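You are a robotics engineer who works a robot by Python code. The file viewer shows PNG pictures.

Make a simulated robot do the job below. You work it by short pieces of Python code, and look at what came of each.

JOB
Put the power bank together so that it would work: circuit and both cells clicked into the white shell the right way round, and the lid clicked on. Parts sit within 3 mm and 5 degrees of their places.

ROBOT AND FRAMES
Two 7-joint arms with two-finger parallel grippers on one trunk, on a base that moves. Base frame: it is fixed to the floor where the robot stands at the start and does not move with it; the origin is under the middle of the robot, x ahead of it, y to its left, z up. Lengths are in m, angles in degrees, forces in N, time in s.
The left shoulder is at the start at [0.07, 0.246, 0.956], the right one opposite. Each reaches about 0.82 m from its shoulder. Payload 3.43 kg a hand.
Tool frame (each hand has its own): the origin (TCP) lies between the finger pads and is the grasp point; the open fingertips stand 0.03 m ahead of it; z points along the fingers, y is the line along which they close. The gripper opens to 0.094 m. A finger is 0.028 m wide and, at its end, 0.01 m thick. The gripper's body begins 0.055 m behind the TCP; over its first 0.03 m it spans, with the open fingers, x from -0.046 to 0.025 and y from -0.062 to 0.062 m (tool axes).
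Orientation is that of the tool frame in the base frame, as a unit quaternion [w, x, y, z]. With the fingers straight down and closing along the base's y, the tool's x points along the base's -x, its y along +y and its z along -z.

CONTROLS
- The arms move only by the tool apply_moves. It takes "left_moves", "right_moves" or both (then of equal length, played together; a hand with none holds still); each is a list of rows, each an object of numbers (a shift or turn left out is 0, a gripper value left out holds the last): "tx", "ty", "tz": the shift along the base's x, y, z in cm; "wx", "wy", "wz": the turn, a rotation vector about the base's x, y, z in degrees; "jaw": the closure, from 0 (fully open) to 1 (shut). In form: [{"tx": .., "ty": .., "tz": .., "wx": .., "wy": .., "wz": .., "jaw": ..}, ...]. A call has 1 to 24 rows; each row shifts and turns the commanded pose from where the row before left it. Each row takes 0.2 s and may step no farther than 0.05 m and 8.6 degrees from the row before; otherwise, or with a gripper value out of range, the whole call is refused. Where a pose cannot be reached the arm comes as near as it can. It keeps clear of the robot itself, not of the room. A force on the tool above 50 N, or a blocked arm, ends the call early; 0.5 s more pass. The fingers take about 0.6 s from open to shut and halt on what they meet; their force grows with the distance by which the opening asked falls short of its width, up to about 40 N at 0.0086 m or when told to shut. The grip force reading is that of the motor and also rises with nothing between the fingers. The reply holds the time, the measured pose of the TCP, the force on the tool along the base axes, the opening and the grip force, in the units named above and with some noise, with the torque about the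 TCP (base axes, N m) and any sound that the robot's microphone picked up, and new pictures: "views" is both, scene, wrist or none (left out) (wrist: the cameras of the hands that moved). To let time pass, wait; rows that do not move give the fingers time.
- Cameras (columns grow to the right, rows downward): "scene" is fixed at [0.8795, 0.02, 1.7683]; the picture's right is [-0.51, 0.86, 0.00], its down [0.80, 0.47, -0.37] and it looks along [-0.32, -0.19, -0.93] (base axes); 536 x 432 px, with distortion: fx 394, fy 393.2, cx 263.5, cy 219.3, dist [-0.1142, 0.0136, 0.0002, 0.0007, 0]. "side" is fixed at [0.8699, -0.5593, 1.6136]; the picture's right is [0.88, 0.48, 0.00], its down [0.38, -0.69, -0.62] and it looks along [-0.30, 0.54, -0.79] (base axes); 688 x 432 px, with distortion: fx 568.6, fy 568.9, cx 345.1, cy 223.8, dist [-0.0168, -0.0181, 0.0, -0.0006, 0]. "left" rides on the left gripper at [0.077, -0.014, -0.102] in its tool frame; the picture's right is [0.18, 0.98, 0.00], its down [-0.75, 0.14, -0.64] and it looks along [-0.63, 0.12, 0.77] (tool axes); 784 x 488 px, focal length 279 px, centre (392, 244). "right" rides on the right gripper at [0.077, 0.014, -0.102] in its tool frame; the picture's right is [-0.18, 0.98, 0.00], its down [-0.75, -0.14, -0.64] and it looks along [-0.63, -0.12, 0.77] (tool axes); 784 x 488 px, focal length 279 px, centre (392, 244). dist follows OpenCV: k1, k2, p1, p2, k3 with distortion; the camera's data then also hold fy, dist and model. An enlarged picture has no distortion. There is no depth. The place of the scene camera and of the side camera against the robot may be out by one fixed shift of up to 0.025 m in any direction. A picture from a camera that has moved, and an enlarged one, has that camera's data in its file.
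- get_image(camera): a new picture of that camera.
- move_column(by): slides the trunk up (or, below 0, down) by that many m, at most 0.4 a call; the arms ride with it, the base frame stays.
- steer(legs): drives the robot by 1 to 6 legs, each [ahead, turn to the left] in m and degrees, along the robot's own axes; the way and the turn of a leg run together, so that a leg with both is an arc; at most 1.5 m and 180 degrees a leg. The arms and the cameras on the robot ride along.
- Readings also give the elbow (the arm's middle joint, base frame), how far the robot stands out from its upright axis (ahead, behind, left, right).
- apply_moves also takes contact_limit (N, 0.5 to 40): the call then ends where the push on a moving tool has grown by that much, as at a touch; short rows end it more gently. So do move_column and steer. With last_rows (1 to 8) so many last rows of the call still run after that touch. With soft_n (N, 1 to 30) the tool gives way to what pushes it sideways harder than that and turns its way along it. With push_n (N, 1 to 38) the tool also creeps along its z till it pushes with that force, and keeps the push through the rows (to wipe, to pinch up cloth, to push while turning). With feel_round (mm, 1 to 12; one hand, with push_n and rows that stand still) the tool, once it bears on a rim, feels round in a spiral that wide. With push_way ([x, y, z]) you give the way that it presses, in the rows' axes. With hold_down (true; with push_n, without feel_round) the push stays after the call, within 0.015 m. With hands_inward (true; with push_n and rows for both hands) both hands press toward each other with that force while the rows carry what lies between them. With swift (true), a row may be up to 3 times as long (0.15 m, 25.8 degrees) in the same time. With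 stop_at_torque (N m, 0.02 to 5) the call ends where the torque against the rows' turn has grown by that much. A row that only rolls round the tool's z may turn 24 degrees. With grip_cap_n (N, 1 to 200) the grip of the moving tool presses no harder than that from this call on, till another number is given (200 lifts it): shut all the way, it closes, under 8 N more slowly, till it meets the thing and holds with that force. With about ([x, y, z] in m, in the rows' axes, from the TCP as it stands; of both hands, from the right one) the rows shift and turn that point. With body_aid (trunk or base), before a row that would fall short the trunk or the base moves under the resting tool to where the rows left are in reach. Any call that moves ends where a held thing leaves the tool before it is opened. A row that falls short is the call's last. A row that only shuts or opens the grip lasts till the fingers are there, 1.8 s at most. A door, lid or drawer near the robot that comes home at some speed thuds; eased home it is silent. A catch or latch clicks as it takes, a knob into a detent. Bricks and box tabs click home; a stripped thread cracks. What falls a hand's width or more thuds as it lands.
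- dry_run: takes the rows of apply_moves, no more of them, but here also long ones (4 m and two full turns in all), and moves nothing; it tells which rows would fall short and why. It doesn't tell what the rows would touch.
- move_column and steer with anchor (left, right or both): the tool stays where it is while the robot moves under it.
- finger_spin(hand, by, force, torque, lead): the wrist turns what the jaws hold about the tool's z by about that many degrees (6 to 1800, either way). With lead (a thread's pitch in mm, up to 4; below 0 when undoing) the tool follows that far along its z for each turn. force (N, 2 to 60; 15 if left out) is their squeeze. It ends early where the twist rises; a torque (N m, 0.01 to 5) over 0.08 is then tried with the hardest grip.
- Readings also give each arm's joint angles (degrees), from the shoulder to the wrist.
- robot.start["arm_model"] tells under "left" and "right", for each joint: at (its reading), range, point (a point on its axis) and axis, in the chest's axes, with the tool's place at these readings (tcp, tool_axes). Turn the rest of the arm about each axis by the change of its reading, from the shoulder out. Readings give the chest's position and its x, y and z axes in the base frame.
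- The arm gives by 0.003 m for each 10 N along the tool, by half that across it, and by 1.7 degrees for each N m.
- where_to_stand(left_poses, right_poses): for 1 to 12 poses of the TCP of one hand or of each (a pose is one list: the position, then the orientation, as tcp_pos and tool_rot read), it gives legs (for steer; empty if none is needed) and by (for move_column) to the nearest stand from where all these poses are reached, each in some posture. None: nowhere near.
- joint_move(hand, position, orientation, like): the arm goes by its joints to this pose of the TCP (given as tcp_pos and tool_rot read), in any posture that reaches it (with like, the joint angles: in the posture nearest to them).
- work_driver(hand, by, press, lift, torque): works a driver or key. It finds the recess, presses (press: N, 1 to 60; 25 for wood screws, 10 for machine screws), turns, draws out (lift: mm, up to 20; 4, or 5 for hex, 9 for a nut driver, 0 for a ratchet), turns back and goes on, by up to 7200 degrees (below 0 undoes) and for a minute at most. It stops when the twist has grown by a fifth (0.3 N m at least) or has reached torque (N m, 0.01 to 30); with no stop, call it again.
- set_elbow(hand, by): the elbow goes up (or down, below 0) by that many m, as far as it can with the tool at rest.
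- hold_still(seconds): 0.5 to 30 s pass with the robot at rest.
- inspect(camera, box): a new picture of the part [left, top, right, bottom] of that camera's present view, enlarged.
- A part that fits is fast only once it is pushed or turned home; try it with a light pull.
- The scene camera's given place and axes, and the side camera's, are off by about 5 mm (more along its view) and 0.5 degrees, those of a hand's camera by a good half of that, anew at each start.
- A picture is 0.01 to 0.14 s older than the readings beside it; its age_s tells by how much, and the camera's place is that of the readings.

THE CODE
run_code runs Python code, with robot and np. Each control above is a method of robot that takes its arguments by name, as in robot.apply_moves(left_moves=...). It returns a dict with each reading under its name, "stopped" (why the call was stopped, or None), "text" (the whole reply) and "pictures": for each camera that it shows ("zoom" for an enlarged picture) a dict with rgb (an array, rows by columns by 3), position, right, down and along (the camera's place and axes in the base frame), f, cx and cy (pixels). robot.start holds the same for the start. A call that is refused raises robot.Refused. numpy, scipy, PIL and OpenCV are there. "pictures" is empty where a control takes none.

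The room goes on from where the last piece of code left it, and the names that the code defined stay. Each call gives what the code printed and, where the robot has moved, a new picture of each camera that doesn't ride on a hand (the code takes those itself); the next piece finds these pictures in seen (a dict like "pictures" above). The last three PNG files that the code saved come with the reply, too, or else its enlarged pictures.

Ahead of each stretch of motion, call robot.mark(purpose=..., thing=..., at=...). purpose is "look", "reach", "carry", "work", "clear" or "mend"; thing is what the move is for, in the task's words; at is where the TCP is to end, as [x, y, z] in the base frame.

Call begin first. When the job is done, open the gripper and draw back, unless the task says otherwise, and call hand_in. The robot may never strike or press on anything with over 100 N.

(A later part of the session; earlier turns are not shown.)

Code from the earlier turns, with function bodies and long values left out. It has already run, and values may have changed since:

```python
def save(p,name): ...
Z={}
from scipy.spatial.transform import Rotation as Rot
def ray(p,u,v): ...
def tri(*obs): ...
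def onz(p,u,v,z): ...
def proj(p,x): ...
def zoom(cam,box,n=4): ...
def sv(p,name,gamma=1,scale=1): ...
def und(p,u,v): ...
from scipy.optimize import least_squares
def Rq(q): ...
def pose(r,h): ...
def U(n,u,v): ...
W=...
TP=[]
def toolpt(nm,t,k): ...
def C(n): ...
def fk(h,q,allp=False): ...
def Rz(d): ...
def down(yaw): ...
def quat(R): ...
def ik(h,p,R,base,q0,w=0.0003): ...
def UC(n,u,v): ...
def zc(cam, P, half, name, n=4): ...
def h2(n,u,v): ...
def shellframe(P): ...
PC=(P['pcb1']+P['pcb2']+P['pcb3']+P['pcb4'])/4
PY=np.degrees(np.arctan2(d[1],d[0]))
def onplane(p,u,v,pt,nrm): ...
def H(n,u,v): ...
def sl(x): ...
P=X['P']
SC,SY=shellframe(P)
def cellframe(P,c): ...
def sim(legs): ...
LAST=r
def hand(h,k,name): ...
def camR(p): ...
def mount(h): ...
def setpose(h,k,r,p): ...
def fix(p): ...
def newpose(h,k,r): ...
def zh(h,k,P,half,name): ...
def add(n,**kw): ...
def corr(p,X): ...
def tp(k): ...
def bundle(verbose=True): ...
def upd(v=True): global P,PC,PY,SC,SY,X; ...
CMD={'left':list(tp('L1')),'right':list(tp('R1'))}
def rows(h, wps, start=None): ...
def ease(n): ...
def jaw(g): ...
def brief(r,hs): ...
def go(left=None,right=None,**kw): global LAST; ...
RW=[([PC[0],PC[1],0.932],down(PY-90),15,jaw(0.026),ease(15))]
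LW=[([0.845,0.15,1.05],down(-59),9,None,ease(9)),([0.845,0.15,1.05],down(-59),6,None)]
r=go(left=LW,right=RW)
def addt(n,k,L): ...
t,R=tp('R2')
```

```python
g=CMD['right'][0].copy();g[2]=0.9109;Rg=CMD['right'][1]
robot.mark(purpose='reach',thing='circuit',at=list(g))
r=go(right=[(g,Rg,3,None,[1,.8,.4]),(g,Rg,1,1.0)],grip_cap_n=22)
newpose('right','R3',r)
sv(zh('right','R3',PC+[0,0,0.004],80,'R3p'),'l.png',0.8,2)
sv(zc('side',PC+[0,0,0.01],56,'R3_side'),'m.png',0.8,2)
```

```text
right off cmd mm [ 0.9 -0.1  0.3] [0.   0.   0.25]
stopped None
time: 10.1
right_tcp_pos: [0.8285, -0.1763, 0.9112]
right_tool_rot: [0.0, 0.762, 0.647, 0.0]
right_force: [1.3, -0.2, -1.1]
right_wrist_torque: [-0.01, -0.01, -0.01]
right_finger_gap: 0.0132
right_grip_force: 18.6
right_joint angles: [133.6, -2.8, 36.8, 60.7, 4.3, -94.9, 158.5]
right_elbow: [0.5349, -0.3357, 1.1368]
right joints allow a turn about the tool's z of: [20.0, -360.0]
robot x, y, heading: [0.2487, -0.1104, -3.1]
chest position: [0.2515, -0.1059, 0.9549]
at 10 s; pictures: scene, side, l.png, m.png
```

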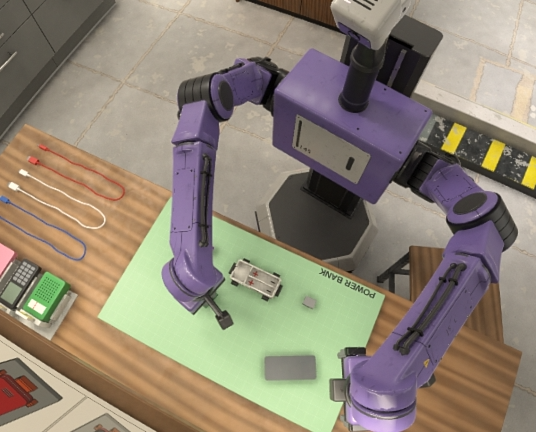

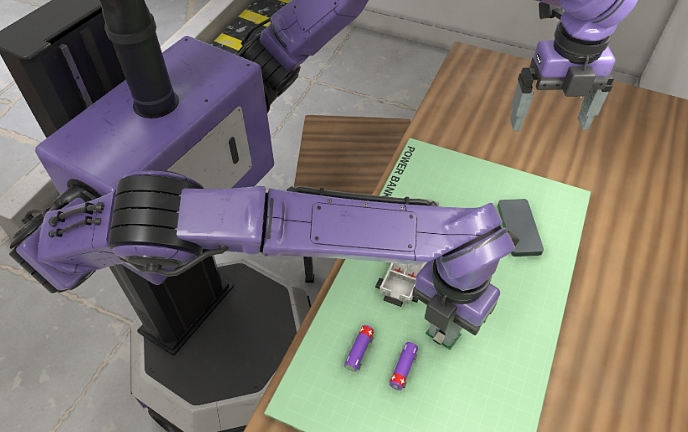

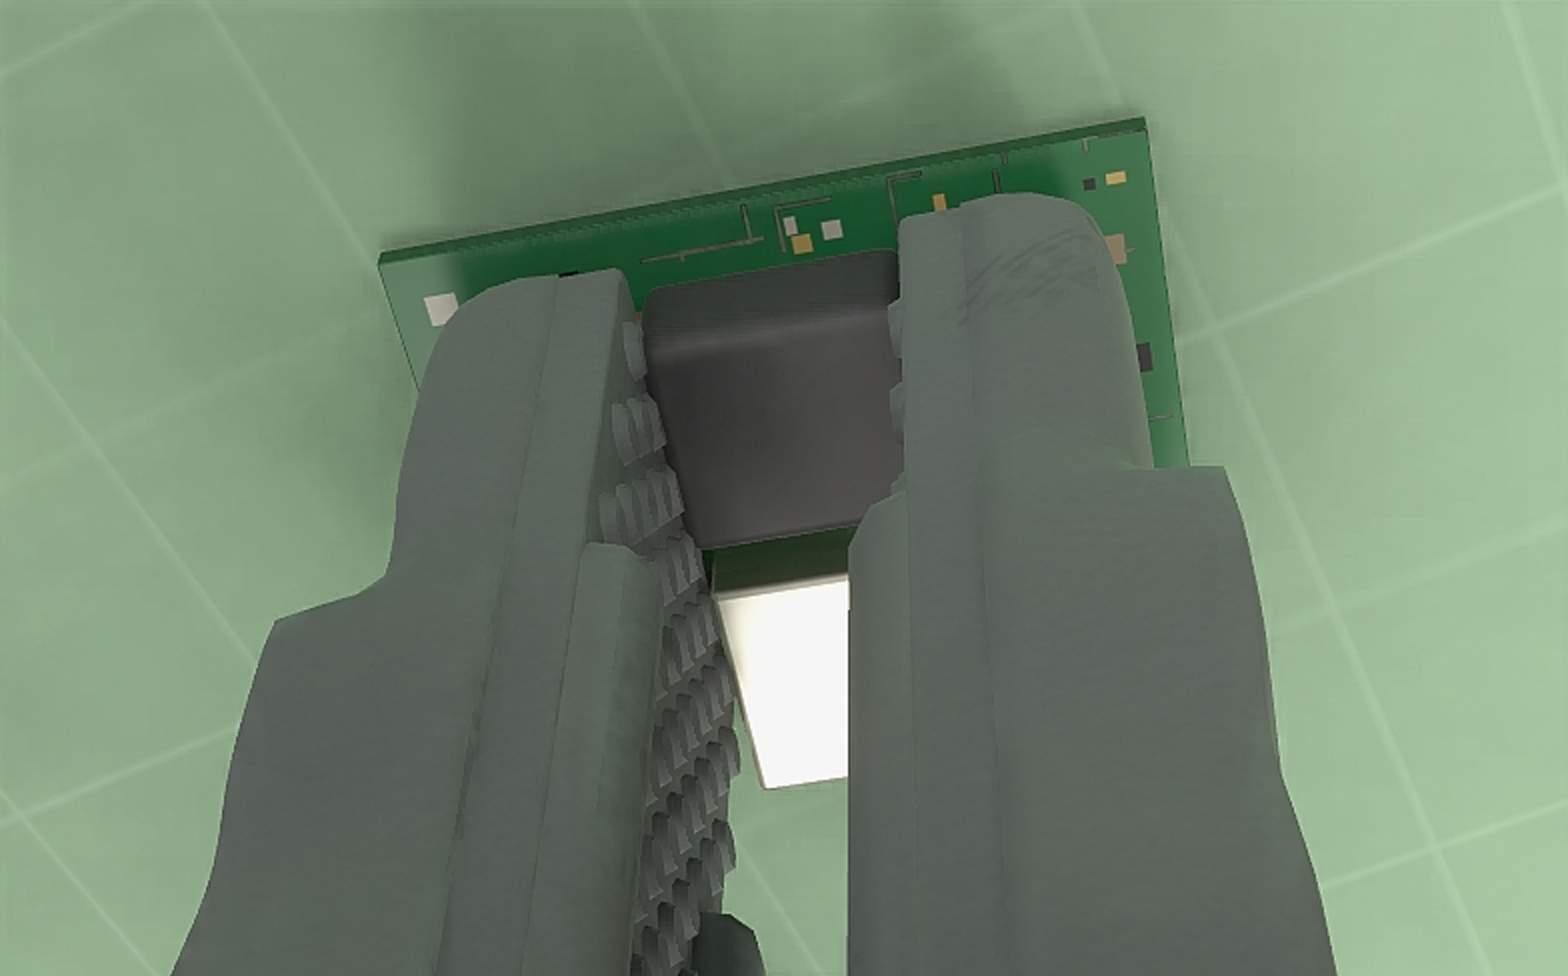

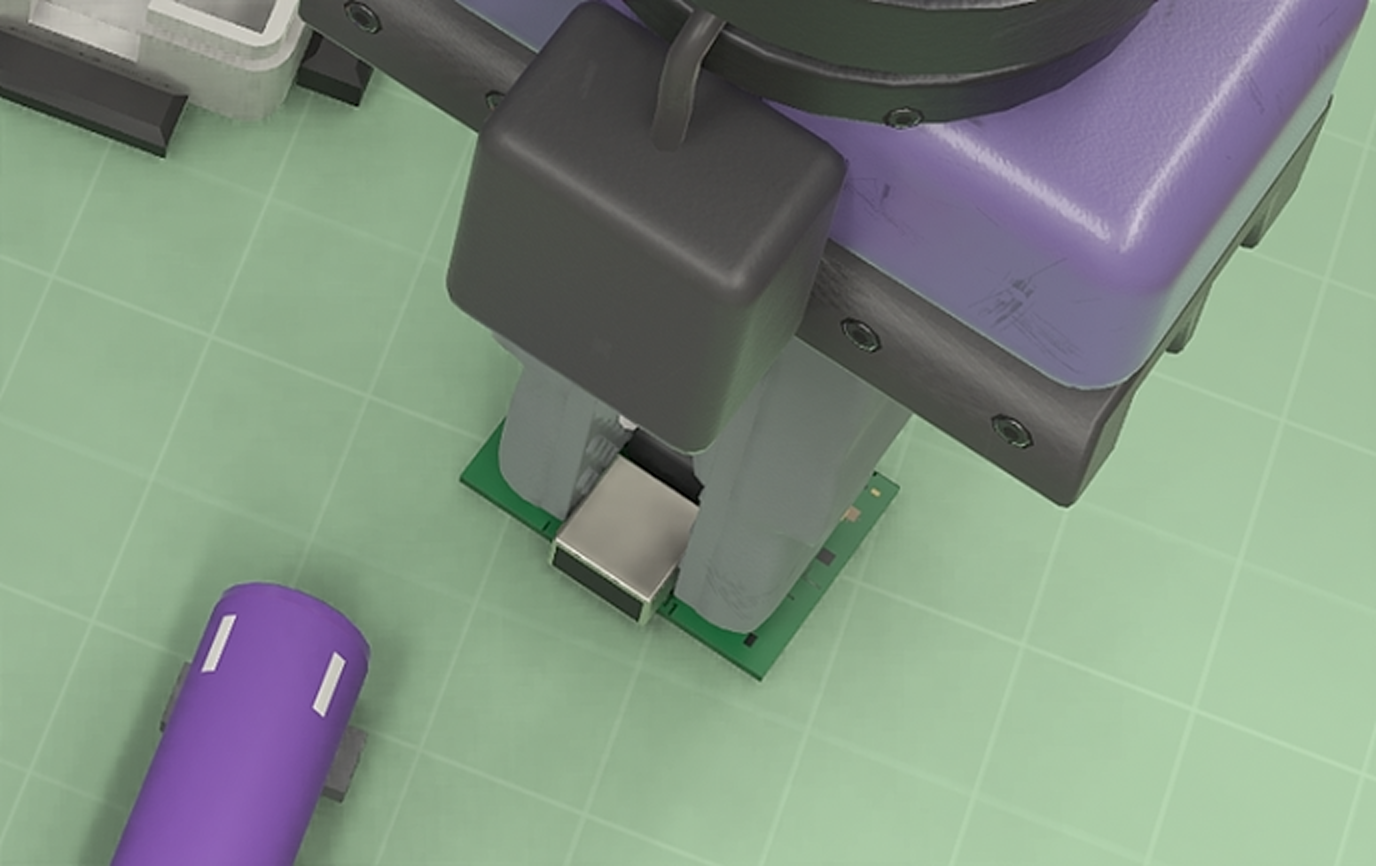

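```python
def sw(x,y,z):return SC+Rz(SY)@np.array([x,y,z])/1000
def arc(h,q,Q,n,up0,up1,j=None,yaw=None,js=0,r0=0.08,r1=0.92):
    # smooth lift-over-lower path as waypoints
    p,R=CMD[h];q=np.array(q,float);B=[p,p+[0,0,up0],q+[0,0,up1],q]
    rv=Rot.from_matrix(Q@R.T).as_rotvec() if yaw is None else np.array([0,0,np.radians(yaw)])
    out=[]
    for i in range(1,n+1):
        s=i/n;u=0.5*s+0.5*(3*s*s-2*s**3)
        x=(1-u)**3*B[0]+3*u*(1-u)**2*B[1]+3*u*u*(1-u)*B[2]+u**3*B[3]
        a=np.clip((s-r0)/(r1-r0),0,1)
        out.append((x,Rot.from_rotvec(rv*a).as_matrix()@R if i<n else Q,1,j if i>js else None))
    return out
q=sw(0,-34.35,36.5)
robot.mark(purpose='carry',thing='circuit',at=list(sw(0,-34.35,21)))
r=go(right=arc('right',q,down(SY-90),9,0.06,0.04))
sv(newpose('right','R4',r),'k.png')
sv(zh('right','R4',sw(0,-25,0),90,'R4p'),'l.png',1,2)
sv(zc('side',sw(0,-34,8),56,'R4_side'),'m.png',1,2)
```

```text
right off cmd mm [-0.2 -0.3  0.8] [ 0.08 -0.08  0.12]
stopped None
time: 12.4
right_tcp_pos: [0.7404, -0.14, 0.9297]
right_tool_rot: [0.0, 0.675, 0.738, 0.001]
right_force: [-0.2, 0.3, 0.0]
right_wrist_torque: [0.02, -0.01, -0.02]
right_finger_gap: 0.0132
right_grip_force: 19.4
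right_joint angles: [146.1, 1.2, 43.8, 82.3, 1.3, -87.9, 152.6]
right_elbow: [0.487, -0.3511, 1.184]
right joints allow a turn about the tool's z of: [40.0, -360.0]
robot x, y, heading: [0.2487, -0.1104, -3.1]
chest position: [0.2518, -0.1065, 0.9571]
at 12 s; pictures: scene, side, k.png, l.png, m.png
```

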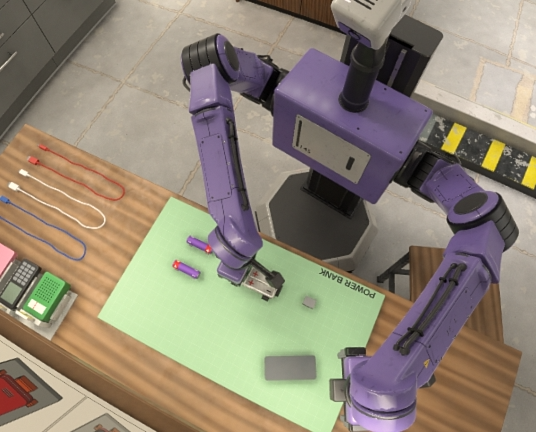

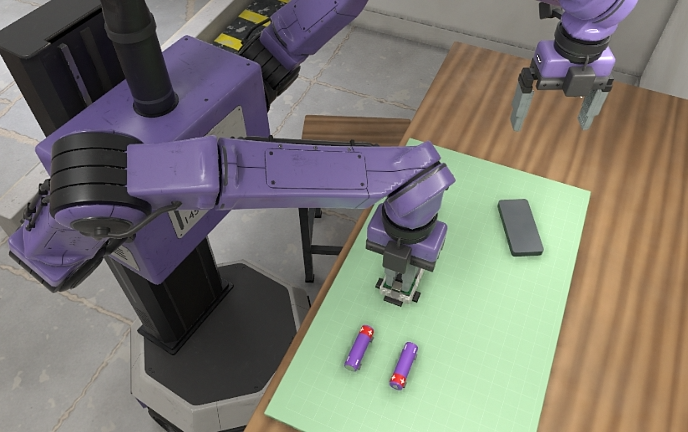

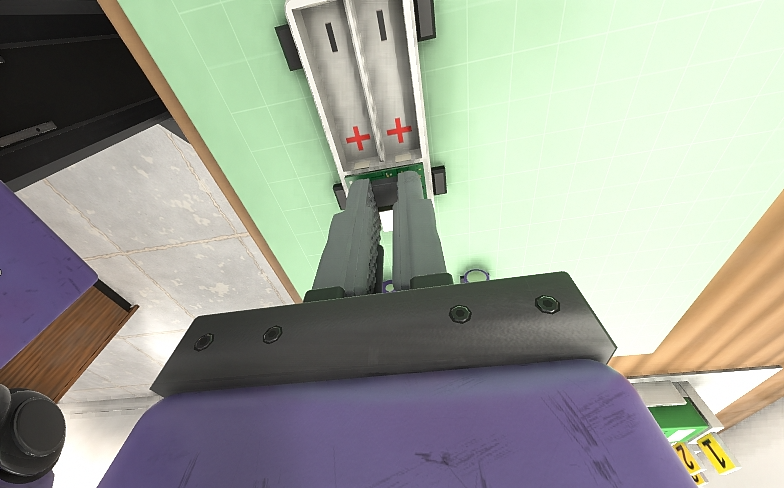

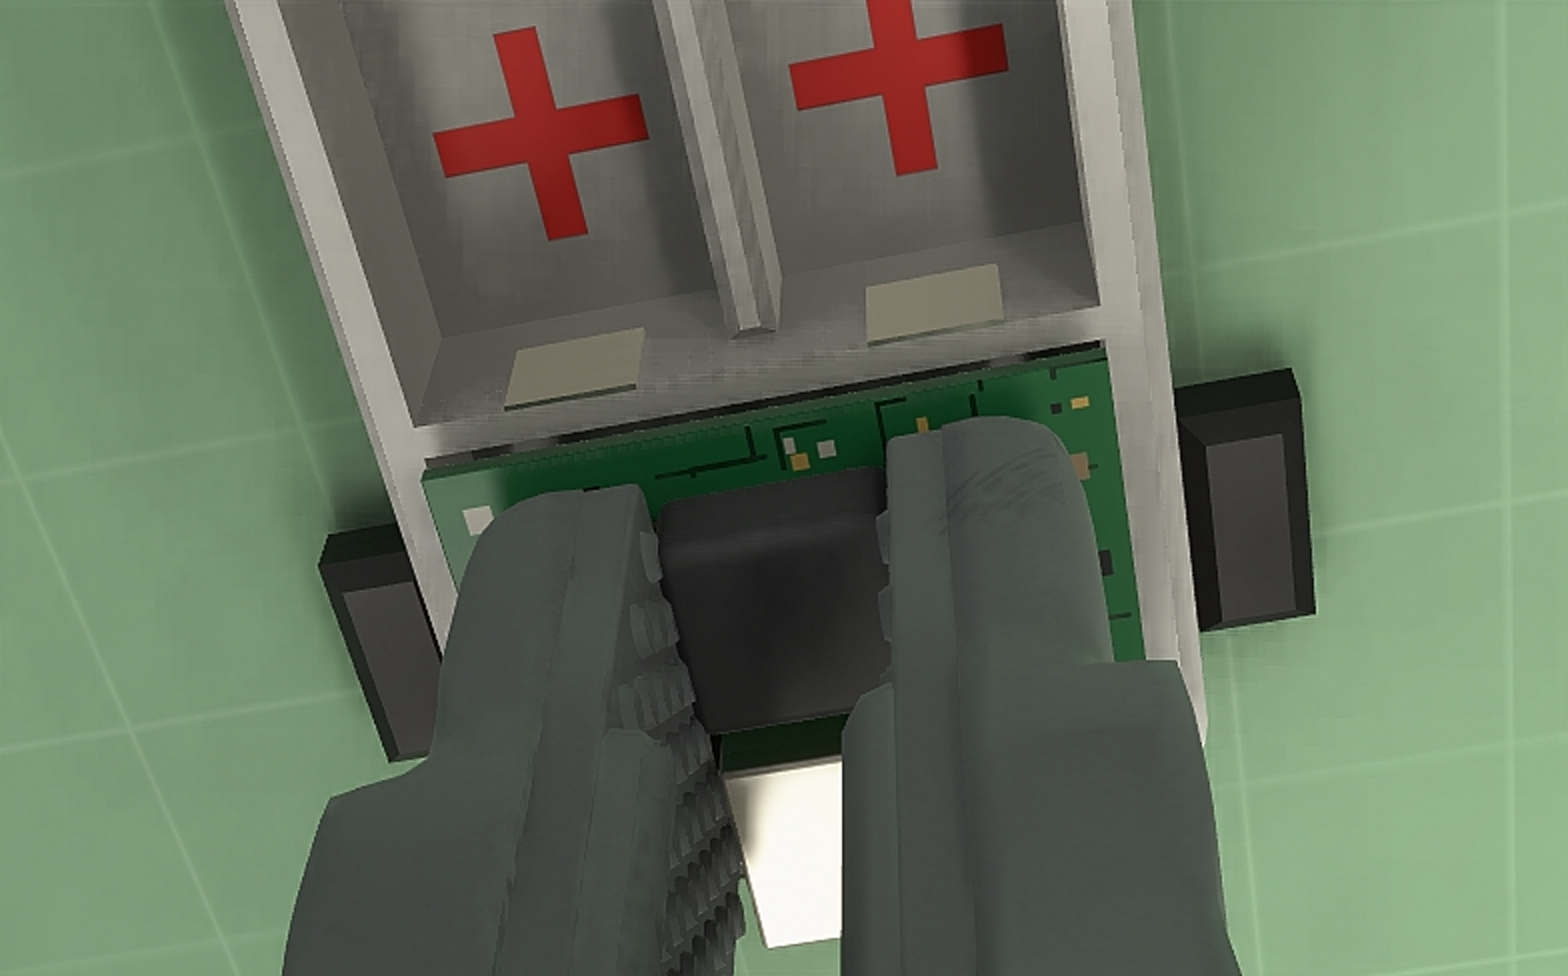

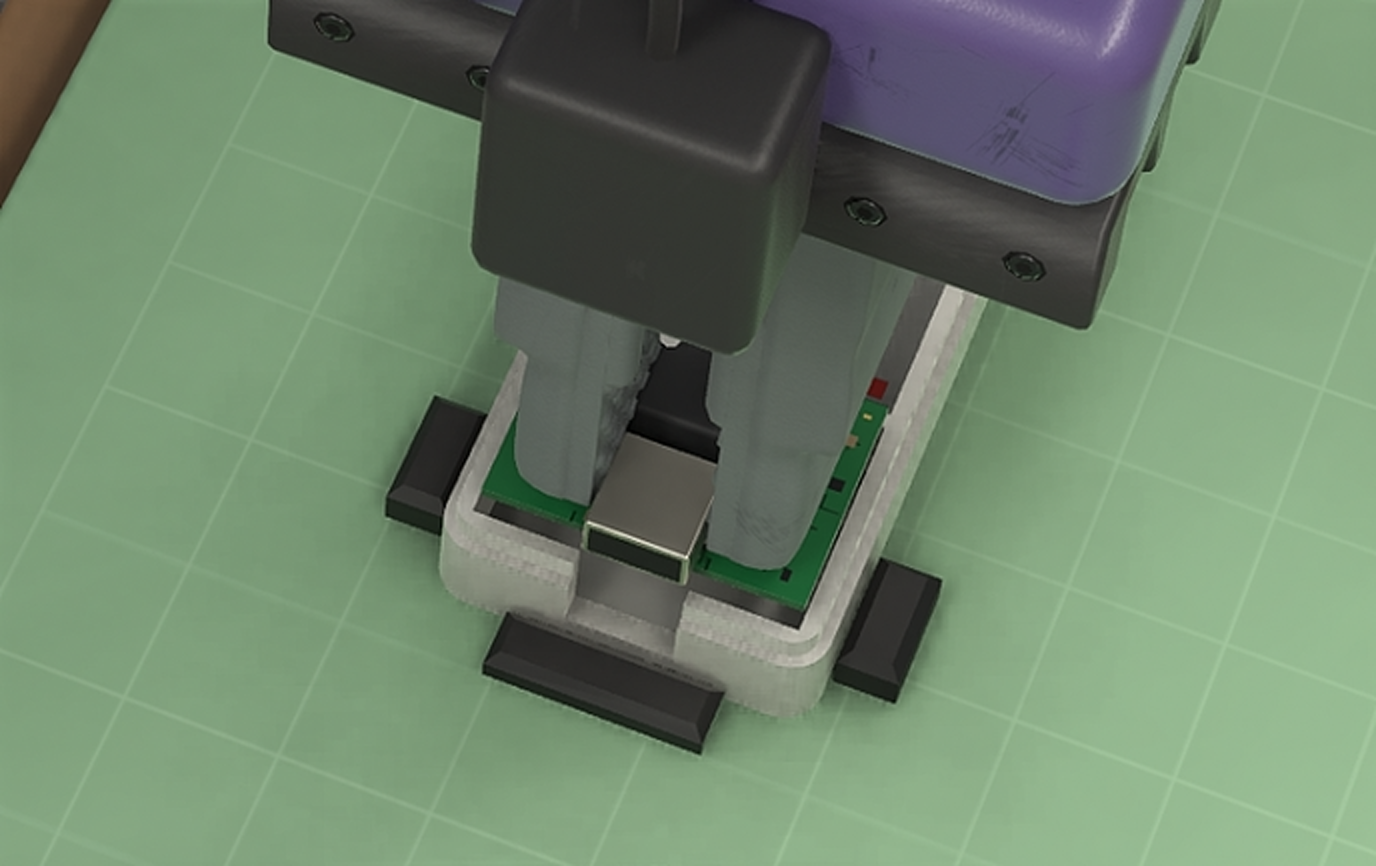

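```python
add('R4p',s_A1=(425,459),s_B1=(1104,340),s_A2=(415,427),s_B2=(1100,305),plusA=(541,136),plusB=(899,67))
add('R4_side',s_A0=(474,510),s_B0=(800,630))
addt('R4_side','R4',[(333,27,'s0'),(865,212,'s2'),(1024,266,'s3')])
TP[:]=[o for o in TP if o[4][0]!='t' or o[3]!='R2']
upd()
PL={n:Rz(PY).T@(P[n]-PC) for n in P if n[:3] in('pcb','usb') or n in('pw','py1')}
def fitpart(model,obs,x0,tilt=0.3):
    def f(x):
        R=Rz(SY)@Rot.from_rotvec(x[3:],degrees=True).as_matrix();t=sw(*x[:3]);e=[]
        for n,u,v,k in obs:
            c,a,b=H(n,u,v);e+=list(proj(c,t+R@model[k])-[a,b])
        return np.r_[e,x[3:5]*tilt]
    s=least_squares(f,x0);print('res',s.fun.round(1));return s.x
x=fitpart(PL,[('R4p',422,480,'pcb1'),('R4p',1108,359,'pcb2'),('R4p',768,948,'usb4'),('R4_side',482,492,'pcb4'),('R4_side',806,604,'pcb3'),('R4_side',887,406,'pcb2'),('R4_side',586,520,'usb4'),('R4_side',687,556,'usb3')],[0,-34,5,0,0,0]);print(x)
t,R=tp('R4');print('tool',sl(t),'cmd',sl(CMD['right'][0]),Rot.from_matrix(R@down(SY-90).T).as_rotvec(degrees=True))
```

```text
t-+ fr_side [-2.7078  0.3469]
cost 62.66452189946957 285
[[ 1.9114 -2.826  -3.4819  0.4657 -0.258   0.2254]
 [-0.4457  1.5032  2.3144  0.0072 -0.0307 -0.0568]
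 [ 1.5936  2.4802  3.6665 -0.0729  0.1387  0.1936]
 [-1.0295  2.4771  1.7879  0.1548 -0.0574  0.2761]] [ 0.0143 -0.0119 -0.0098] [0.0395 0.0217 0.0242 0.064  0.0136 0.0299 0.    ]
L0 [-0.69  0.32  0.02] [ 0.02 -0.04 -0.01]
R0 [0.42 0.19 0.64] [ 0.02 -0.02  0.03]
L1 [-0.16 -0.35 -0.66] [-0.01  0.02 -0.02]
R1 [ 0.34 -0.03 -0.02] [-0.02 -0.01 -0.01]
R2 [-0.24 -0.43  0.16] [ 0.04  0.03 -0.02]
L2 [ 0. -0. -0.] [-0. -0.  0.]
R3 [0. 0. 0.] [-0.  0. -0.]
R4 [ 0.25  0.29 -0.15] [-0.01 -0.01  0.02]
shell [ 0.7375 -0.1056  0.8926] 4.985107528561985 pcb [ 0.8272 -0.1763  0.8791] -9.582044032863635
res [ 0.3 -0.4 -0.6 -0.  -0.1  0.6  0.2 -0.8 -0.4 -0.3  0.7 -0.2  0.1  1.1
  0.3  0.5 -0.2 -0.3]
[  0.2389 -33.5401   3.9843  -0.5407  -0.8912   0.4168]
tool [  0.  -33.5  35.9] cmd [  0.1 -34.2  36.3] [ 0.1371 -0.0558  0.1126]
at 12 s; pictures: none, as the robot has not moved
```

```python
def sd(x,y,z):return Rz(SY)@np.array([x,y,z])/1000
p0,R0=CMD['right'];R1=Rz(-0.35)@R0
robot.mark(purpose='carry',thing='circuit',at=list(sw(0,-34.35,21)))
r=go(right=[(p0+sd(-0.22,-0.75,-0.8),R1,2,None),(p0+sd(-0.22,-0.75,-10),R1,4,None)],contact_limit=4)
newpose('right','R5',r)
sv(zh('right','R5',sw(0,-25,0),90,'R5p'),'l.png',1,2)
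sv(zc('side',sw(0,-34,8),56,'R5_side'),'m.png',1,2)
```

```text
right off cmd mm [ 0.5  0.2 -0.2] [ 0.08 -0.08  0.14]
stopped None
time: 14.0
right_tcp_pos: [0.741, -0.1403, 0.9187]
right_tool_rot: [0.0, 0.677, 0.736, 0.001]
right_force: [0.7, -0.8, -0.6]
right_wrist_torque: [-0.01, 0.03, -0.02]
right_finger_gap: 0.0132
right_grip_force: 19.4
right_joint angles: [145.7, 1.0, 43.2, 83.2, 0.5, -86.0, 152.4]
right_elbow: [0.4918, -0.3495, 1.1823]
right joints allow a turn about the tool's z of: [40.0, -360.0]
robot x, y, heading: [0.2487, -0.1104, -3.1]
chest position: [0.2517, -0.1066, 0.9571]
at 14 s; pictures: scene, side, l.png, m.png
```

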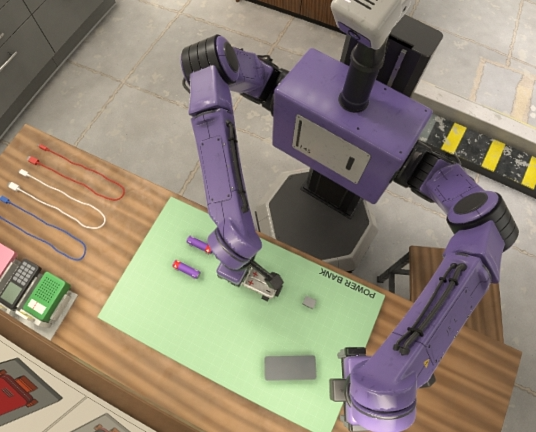

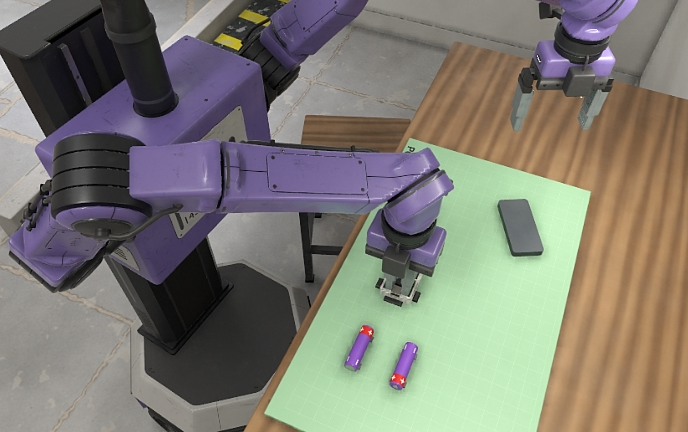

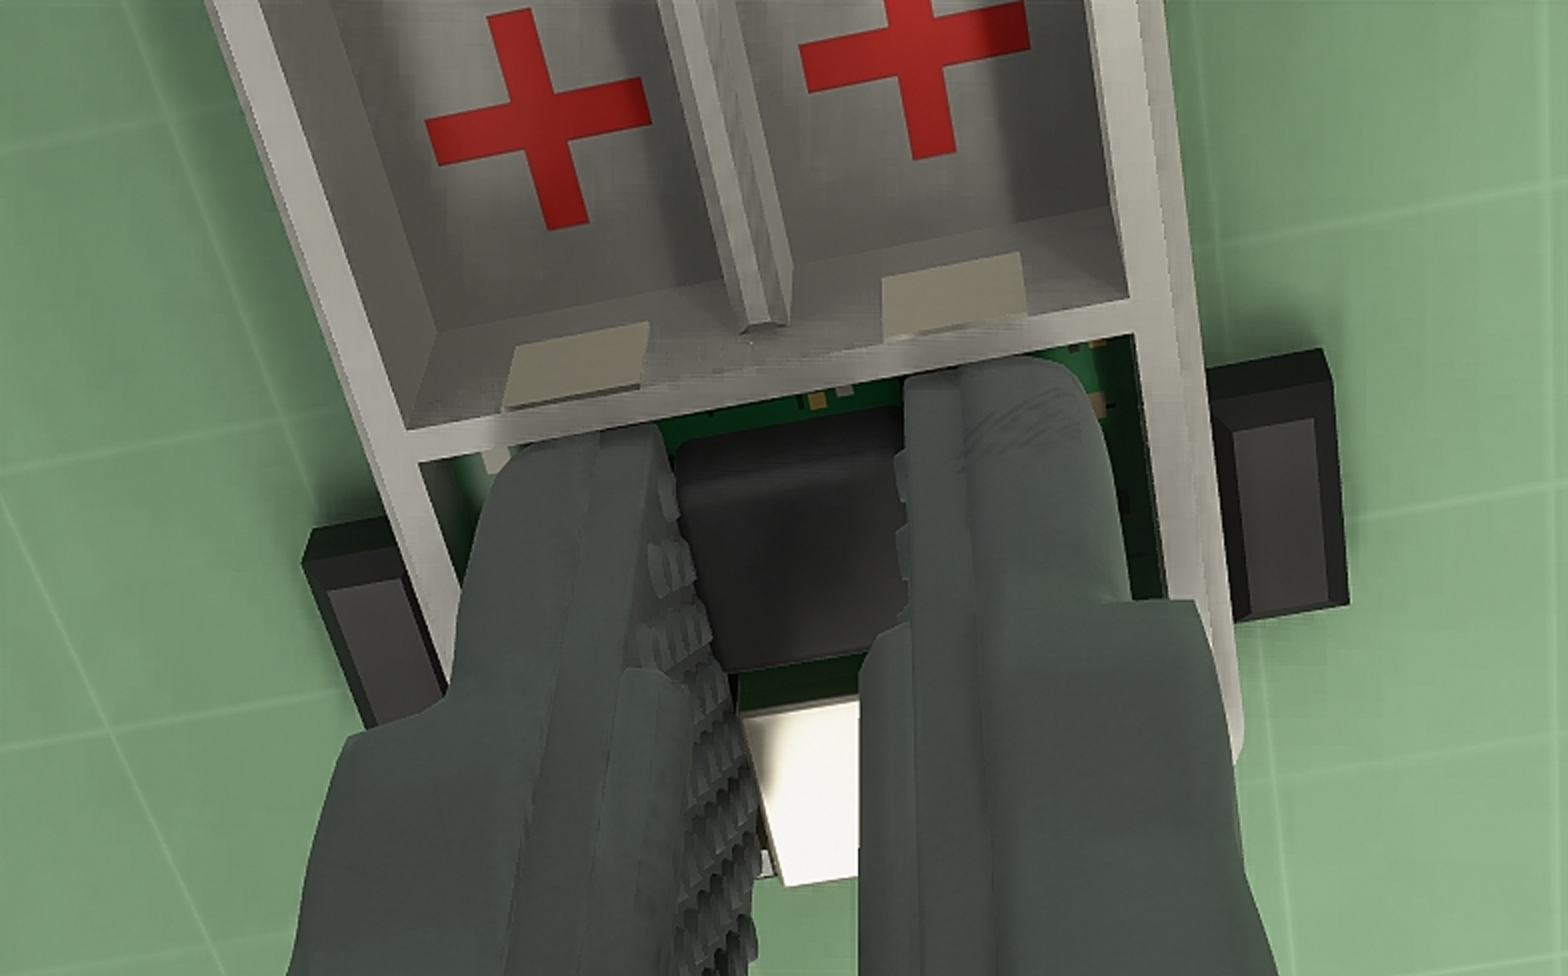

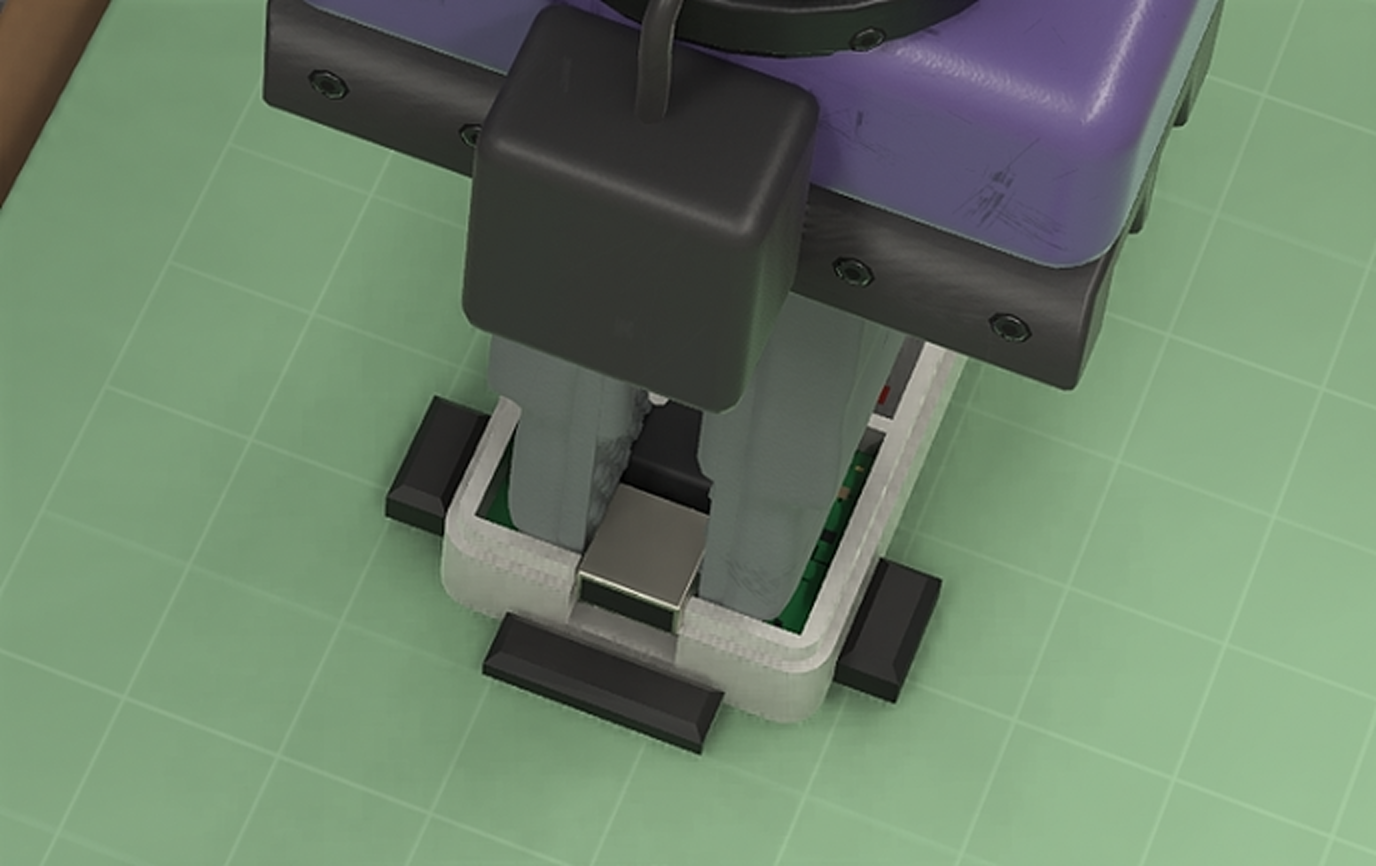

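```python
p0,R0=CMD['right']
robot.mark(purpose='work',thing='circuit',at=list(sw(0,-34.35,20.5)))
r=go(right=[(p0+sd(0,0,-11),R0,6,None),(p0+sd(0,0,-11),R0,2,None)],contact_limit=25)
newpose('right','R6',r)
sv(zh('right','R6',sw(0,-25,0),90,'R6p'),'l.png',1,2)
sv(zc('side',sw(0,-34,8),56,'R6_side'),'m.png',1,2)
```

```text
right off cmd mm [ 1.2 -0.3  6.7] [ 0.17 -0.32  0.06]
stopped None
time: 15.7
right_tcp_pos: [0.7417, -0.1408, 0.9146]
right_tool_rot: [0.001, 0.678, 0.736, 0.003]
right_force: [0.2, -1.2, 14.3]
right_mean force: [0.68, -1.07, 12.81]
right_wrist_torque: [0.02, 0.03, 0.0]
right_finger_gap: 0.0132
right_grip_force: 19.3
right_joint angles: [145.5, 0.9, 42.8, 83.7, -0.1, -84.8, 151.9]
right_elbow: [0.4913, -0.351, 1.1863]
right joints allow a turn about the tool's z of: [40.0, -360.0]
robot x, y, heading: [0.2487, -0.1104, -3.1]
chest position: [0.2509, -0.107, 0.9572]
heard: snap
at 16 s; pictures: scene, side, l.png, m.png
```

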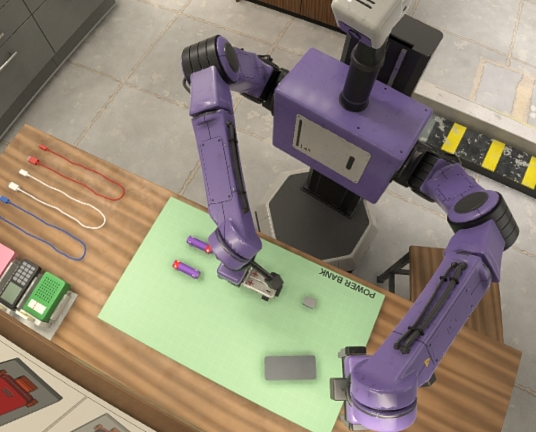

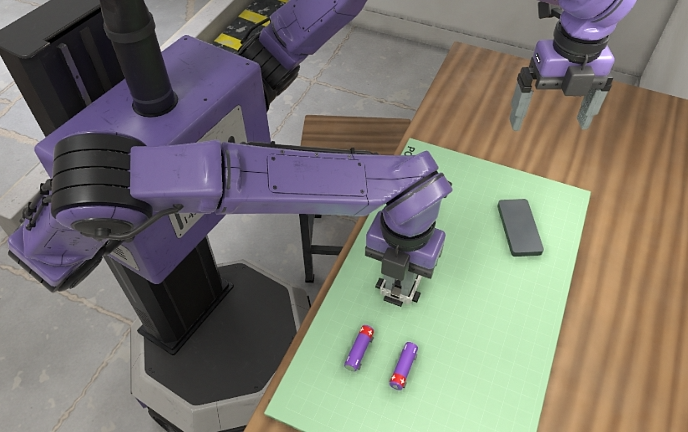

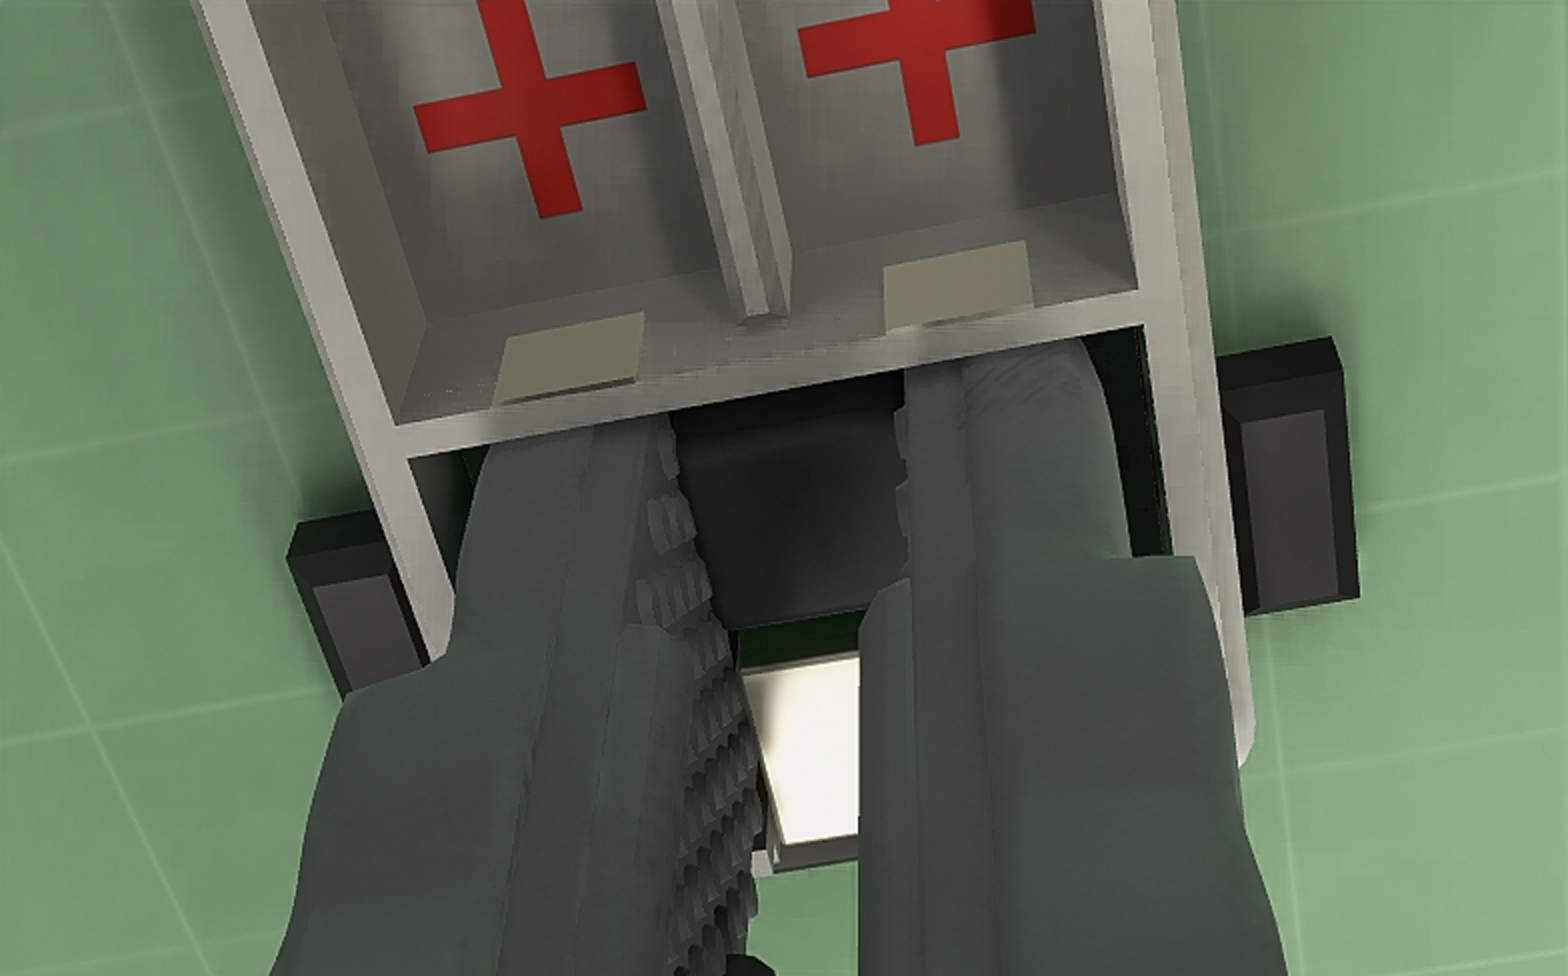

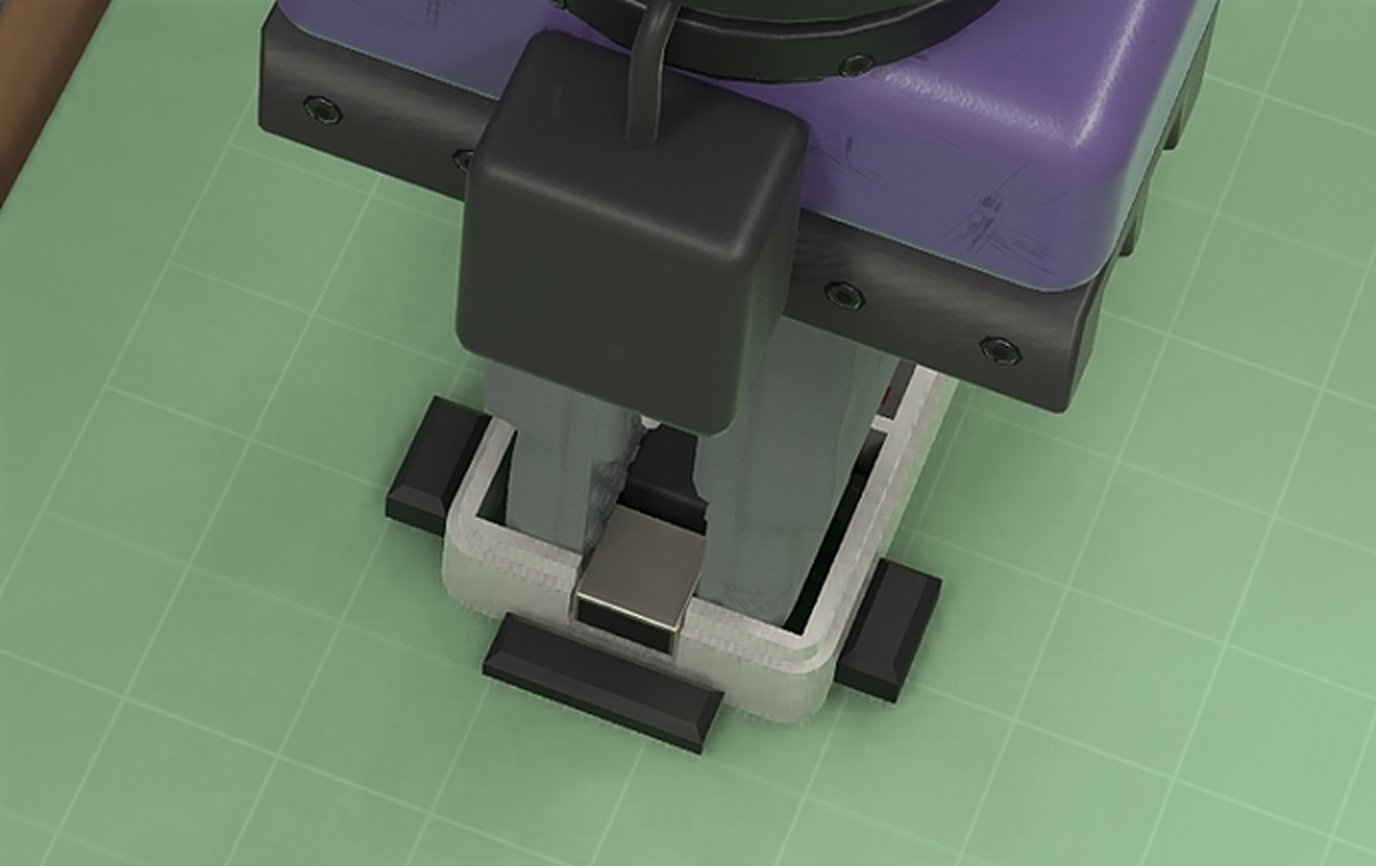

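```python
ey=Rz(SY)[:,1]
print('usb top',sl(onplane(*H('R6_side',579,594),sw(0,-53.2,0),ey)),'corner',sl(onz(*H('R6_side',477,517),SC[2])),sl(onz(*H('R6_side',803,636),SC[2])))
p0,R0=CMD['right']
robot.mark(purpose='work',thing='circuit',at=list(p0+sd(0,0,8)))
r=go(right=[(p0+sd(0,0,5.5),R0,2,None),(p0+sd(0,0,8),R0,2,None),(p0+sd(0,0,8),R0,2,None)])
newpose('right','R7',r)
sv(zh('right','R7',sw(0,-25,0),90,'R7p'),'l.png',1,2)
sv(zc('side',sw(0,-34,8),56,'R7_side'),'m.png',1,2)
```

```text
usb top [ -5.5 -53.2  -3.9] corner [-20.  -50.4   0. ] [ 21.5 -50.2   0. ]
right off cmd mm [ 1.2 -0.   2.1] [0.08 0.08 0.14]
stopped None
time: 17.0
right_tcp_pos: [0.7417, -0.1405, 0.918]
right_tool_rot: [-0.001, 0.677, 0.736, 0.0]
right_force: [0.1, -0.2, -0.7]
right_mean force: [-0.28, -0.44, -0.45]
right_wrist_torque: [-0.04, 0.01, 0.0]
right_finger_gap: 0.0132
right_grip_force: 18.9
right_joint angles: [145.7, 0.8, 42.8, 83.4, 0.6, -85.5, 152.0]
right_elbow: [0.4911, -0.3493, 1.1834]
right joints allow a turn about the tool's z of: [40.0, -360.0]
robot x, y, heading: [0.2487, -0.1104, -3.1]
chest position: [0.251, -0.107, 0.9565]
at 17 s; pictures: scene, side, l.png, m.png
```

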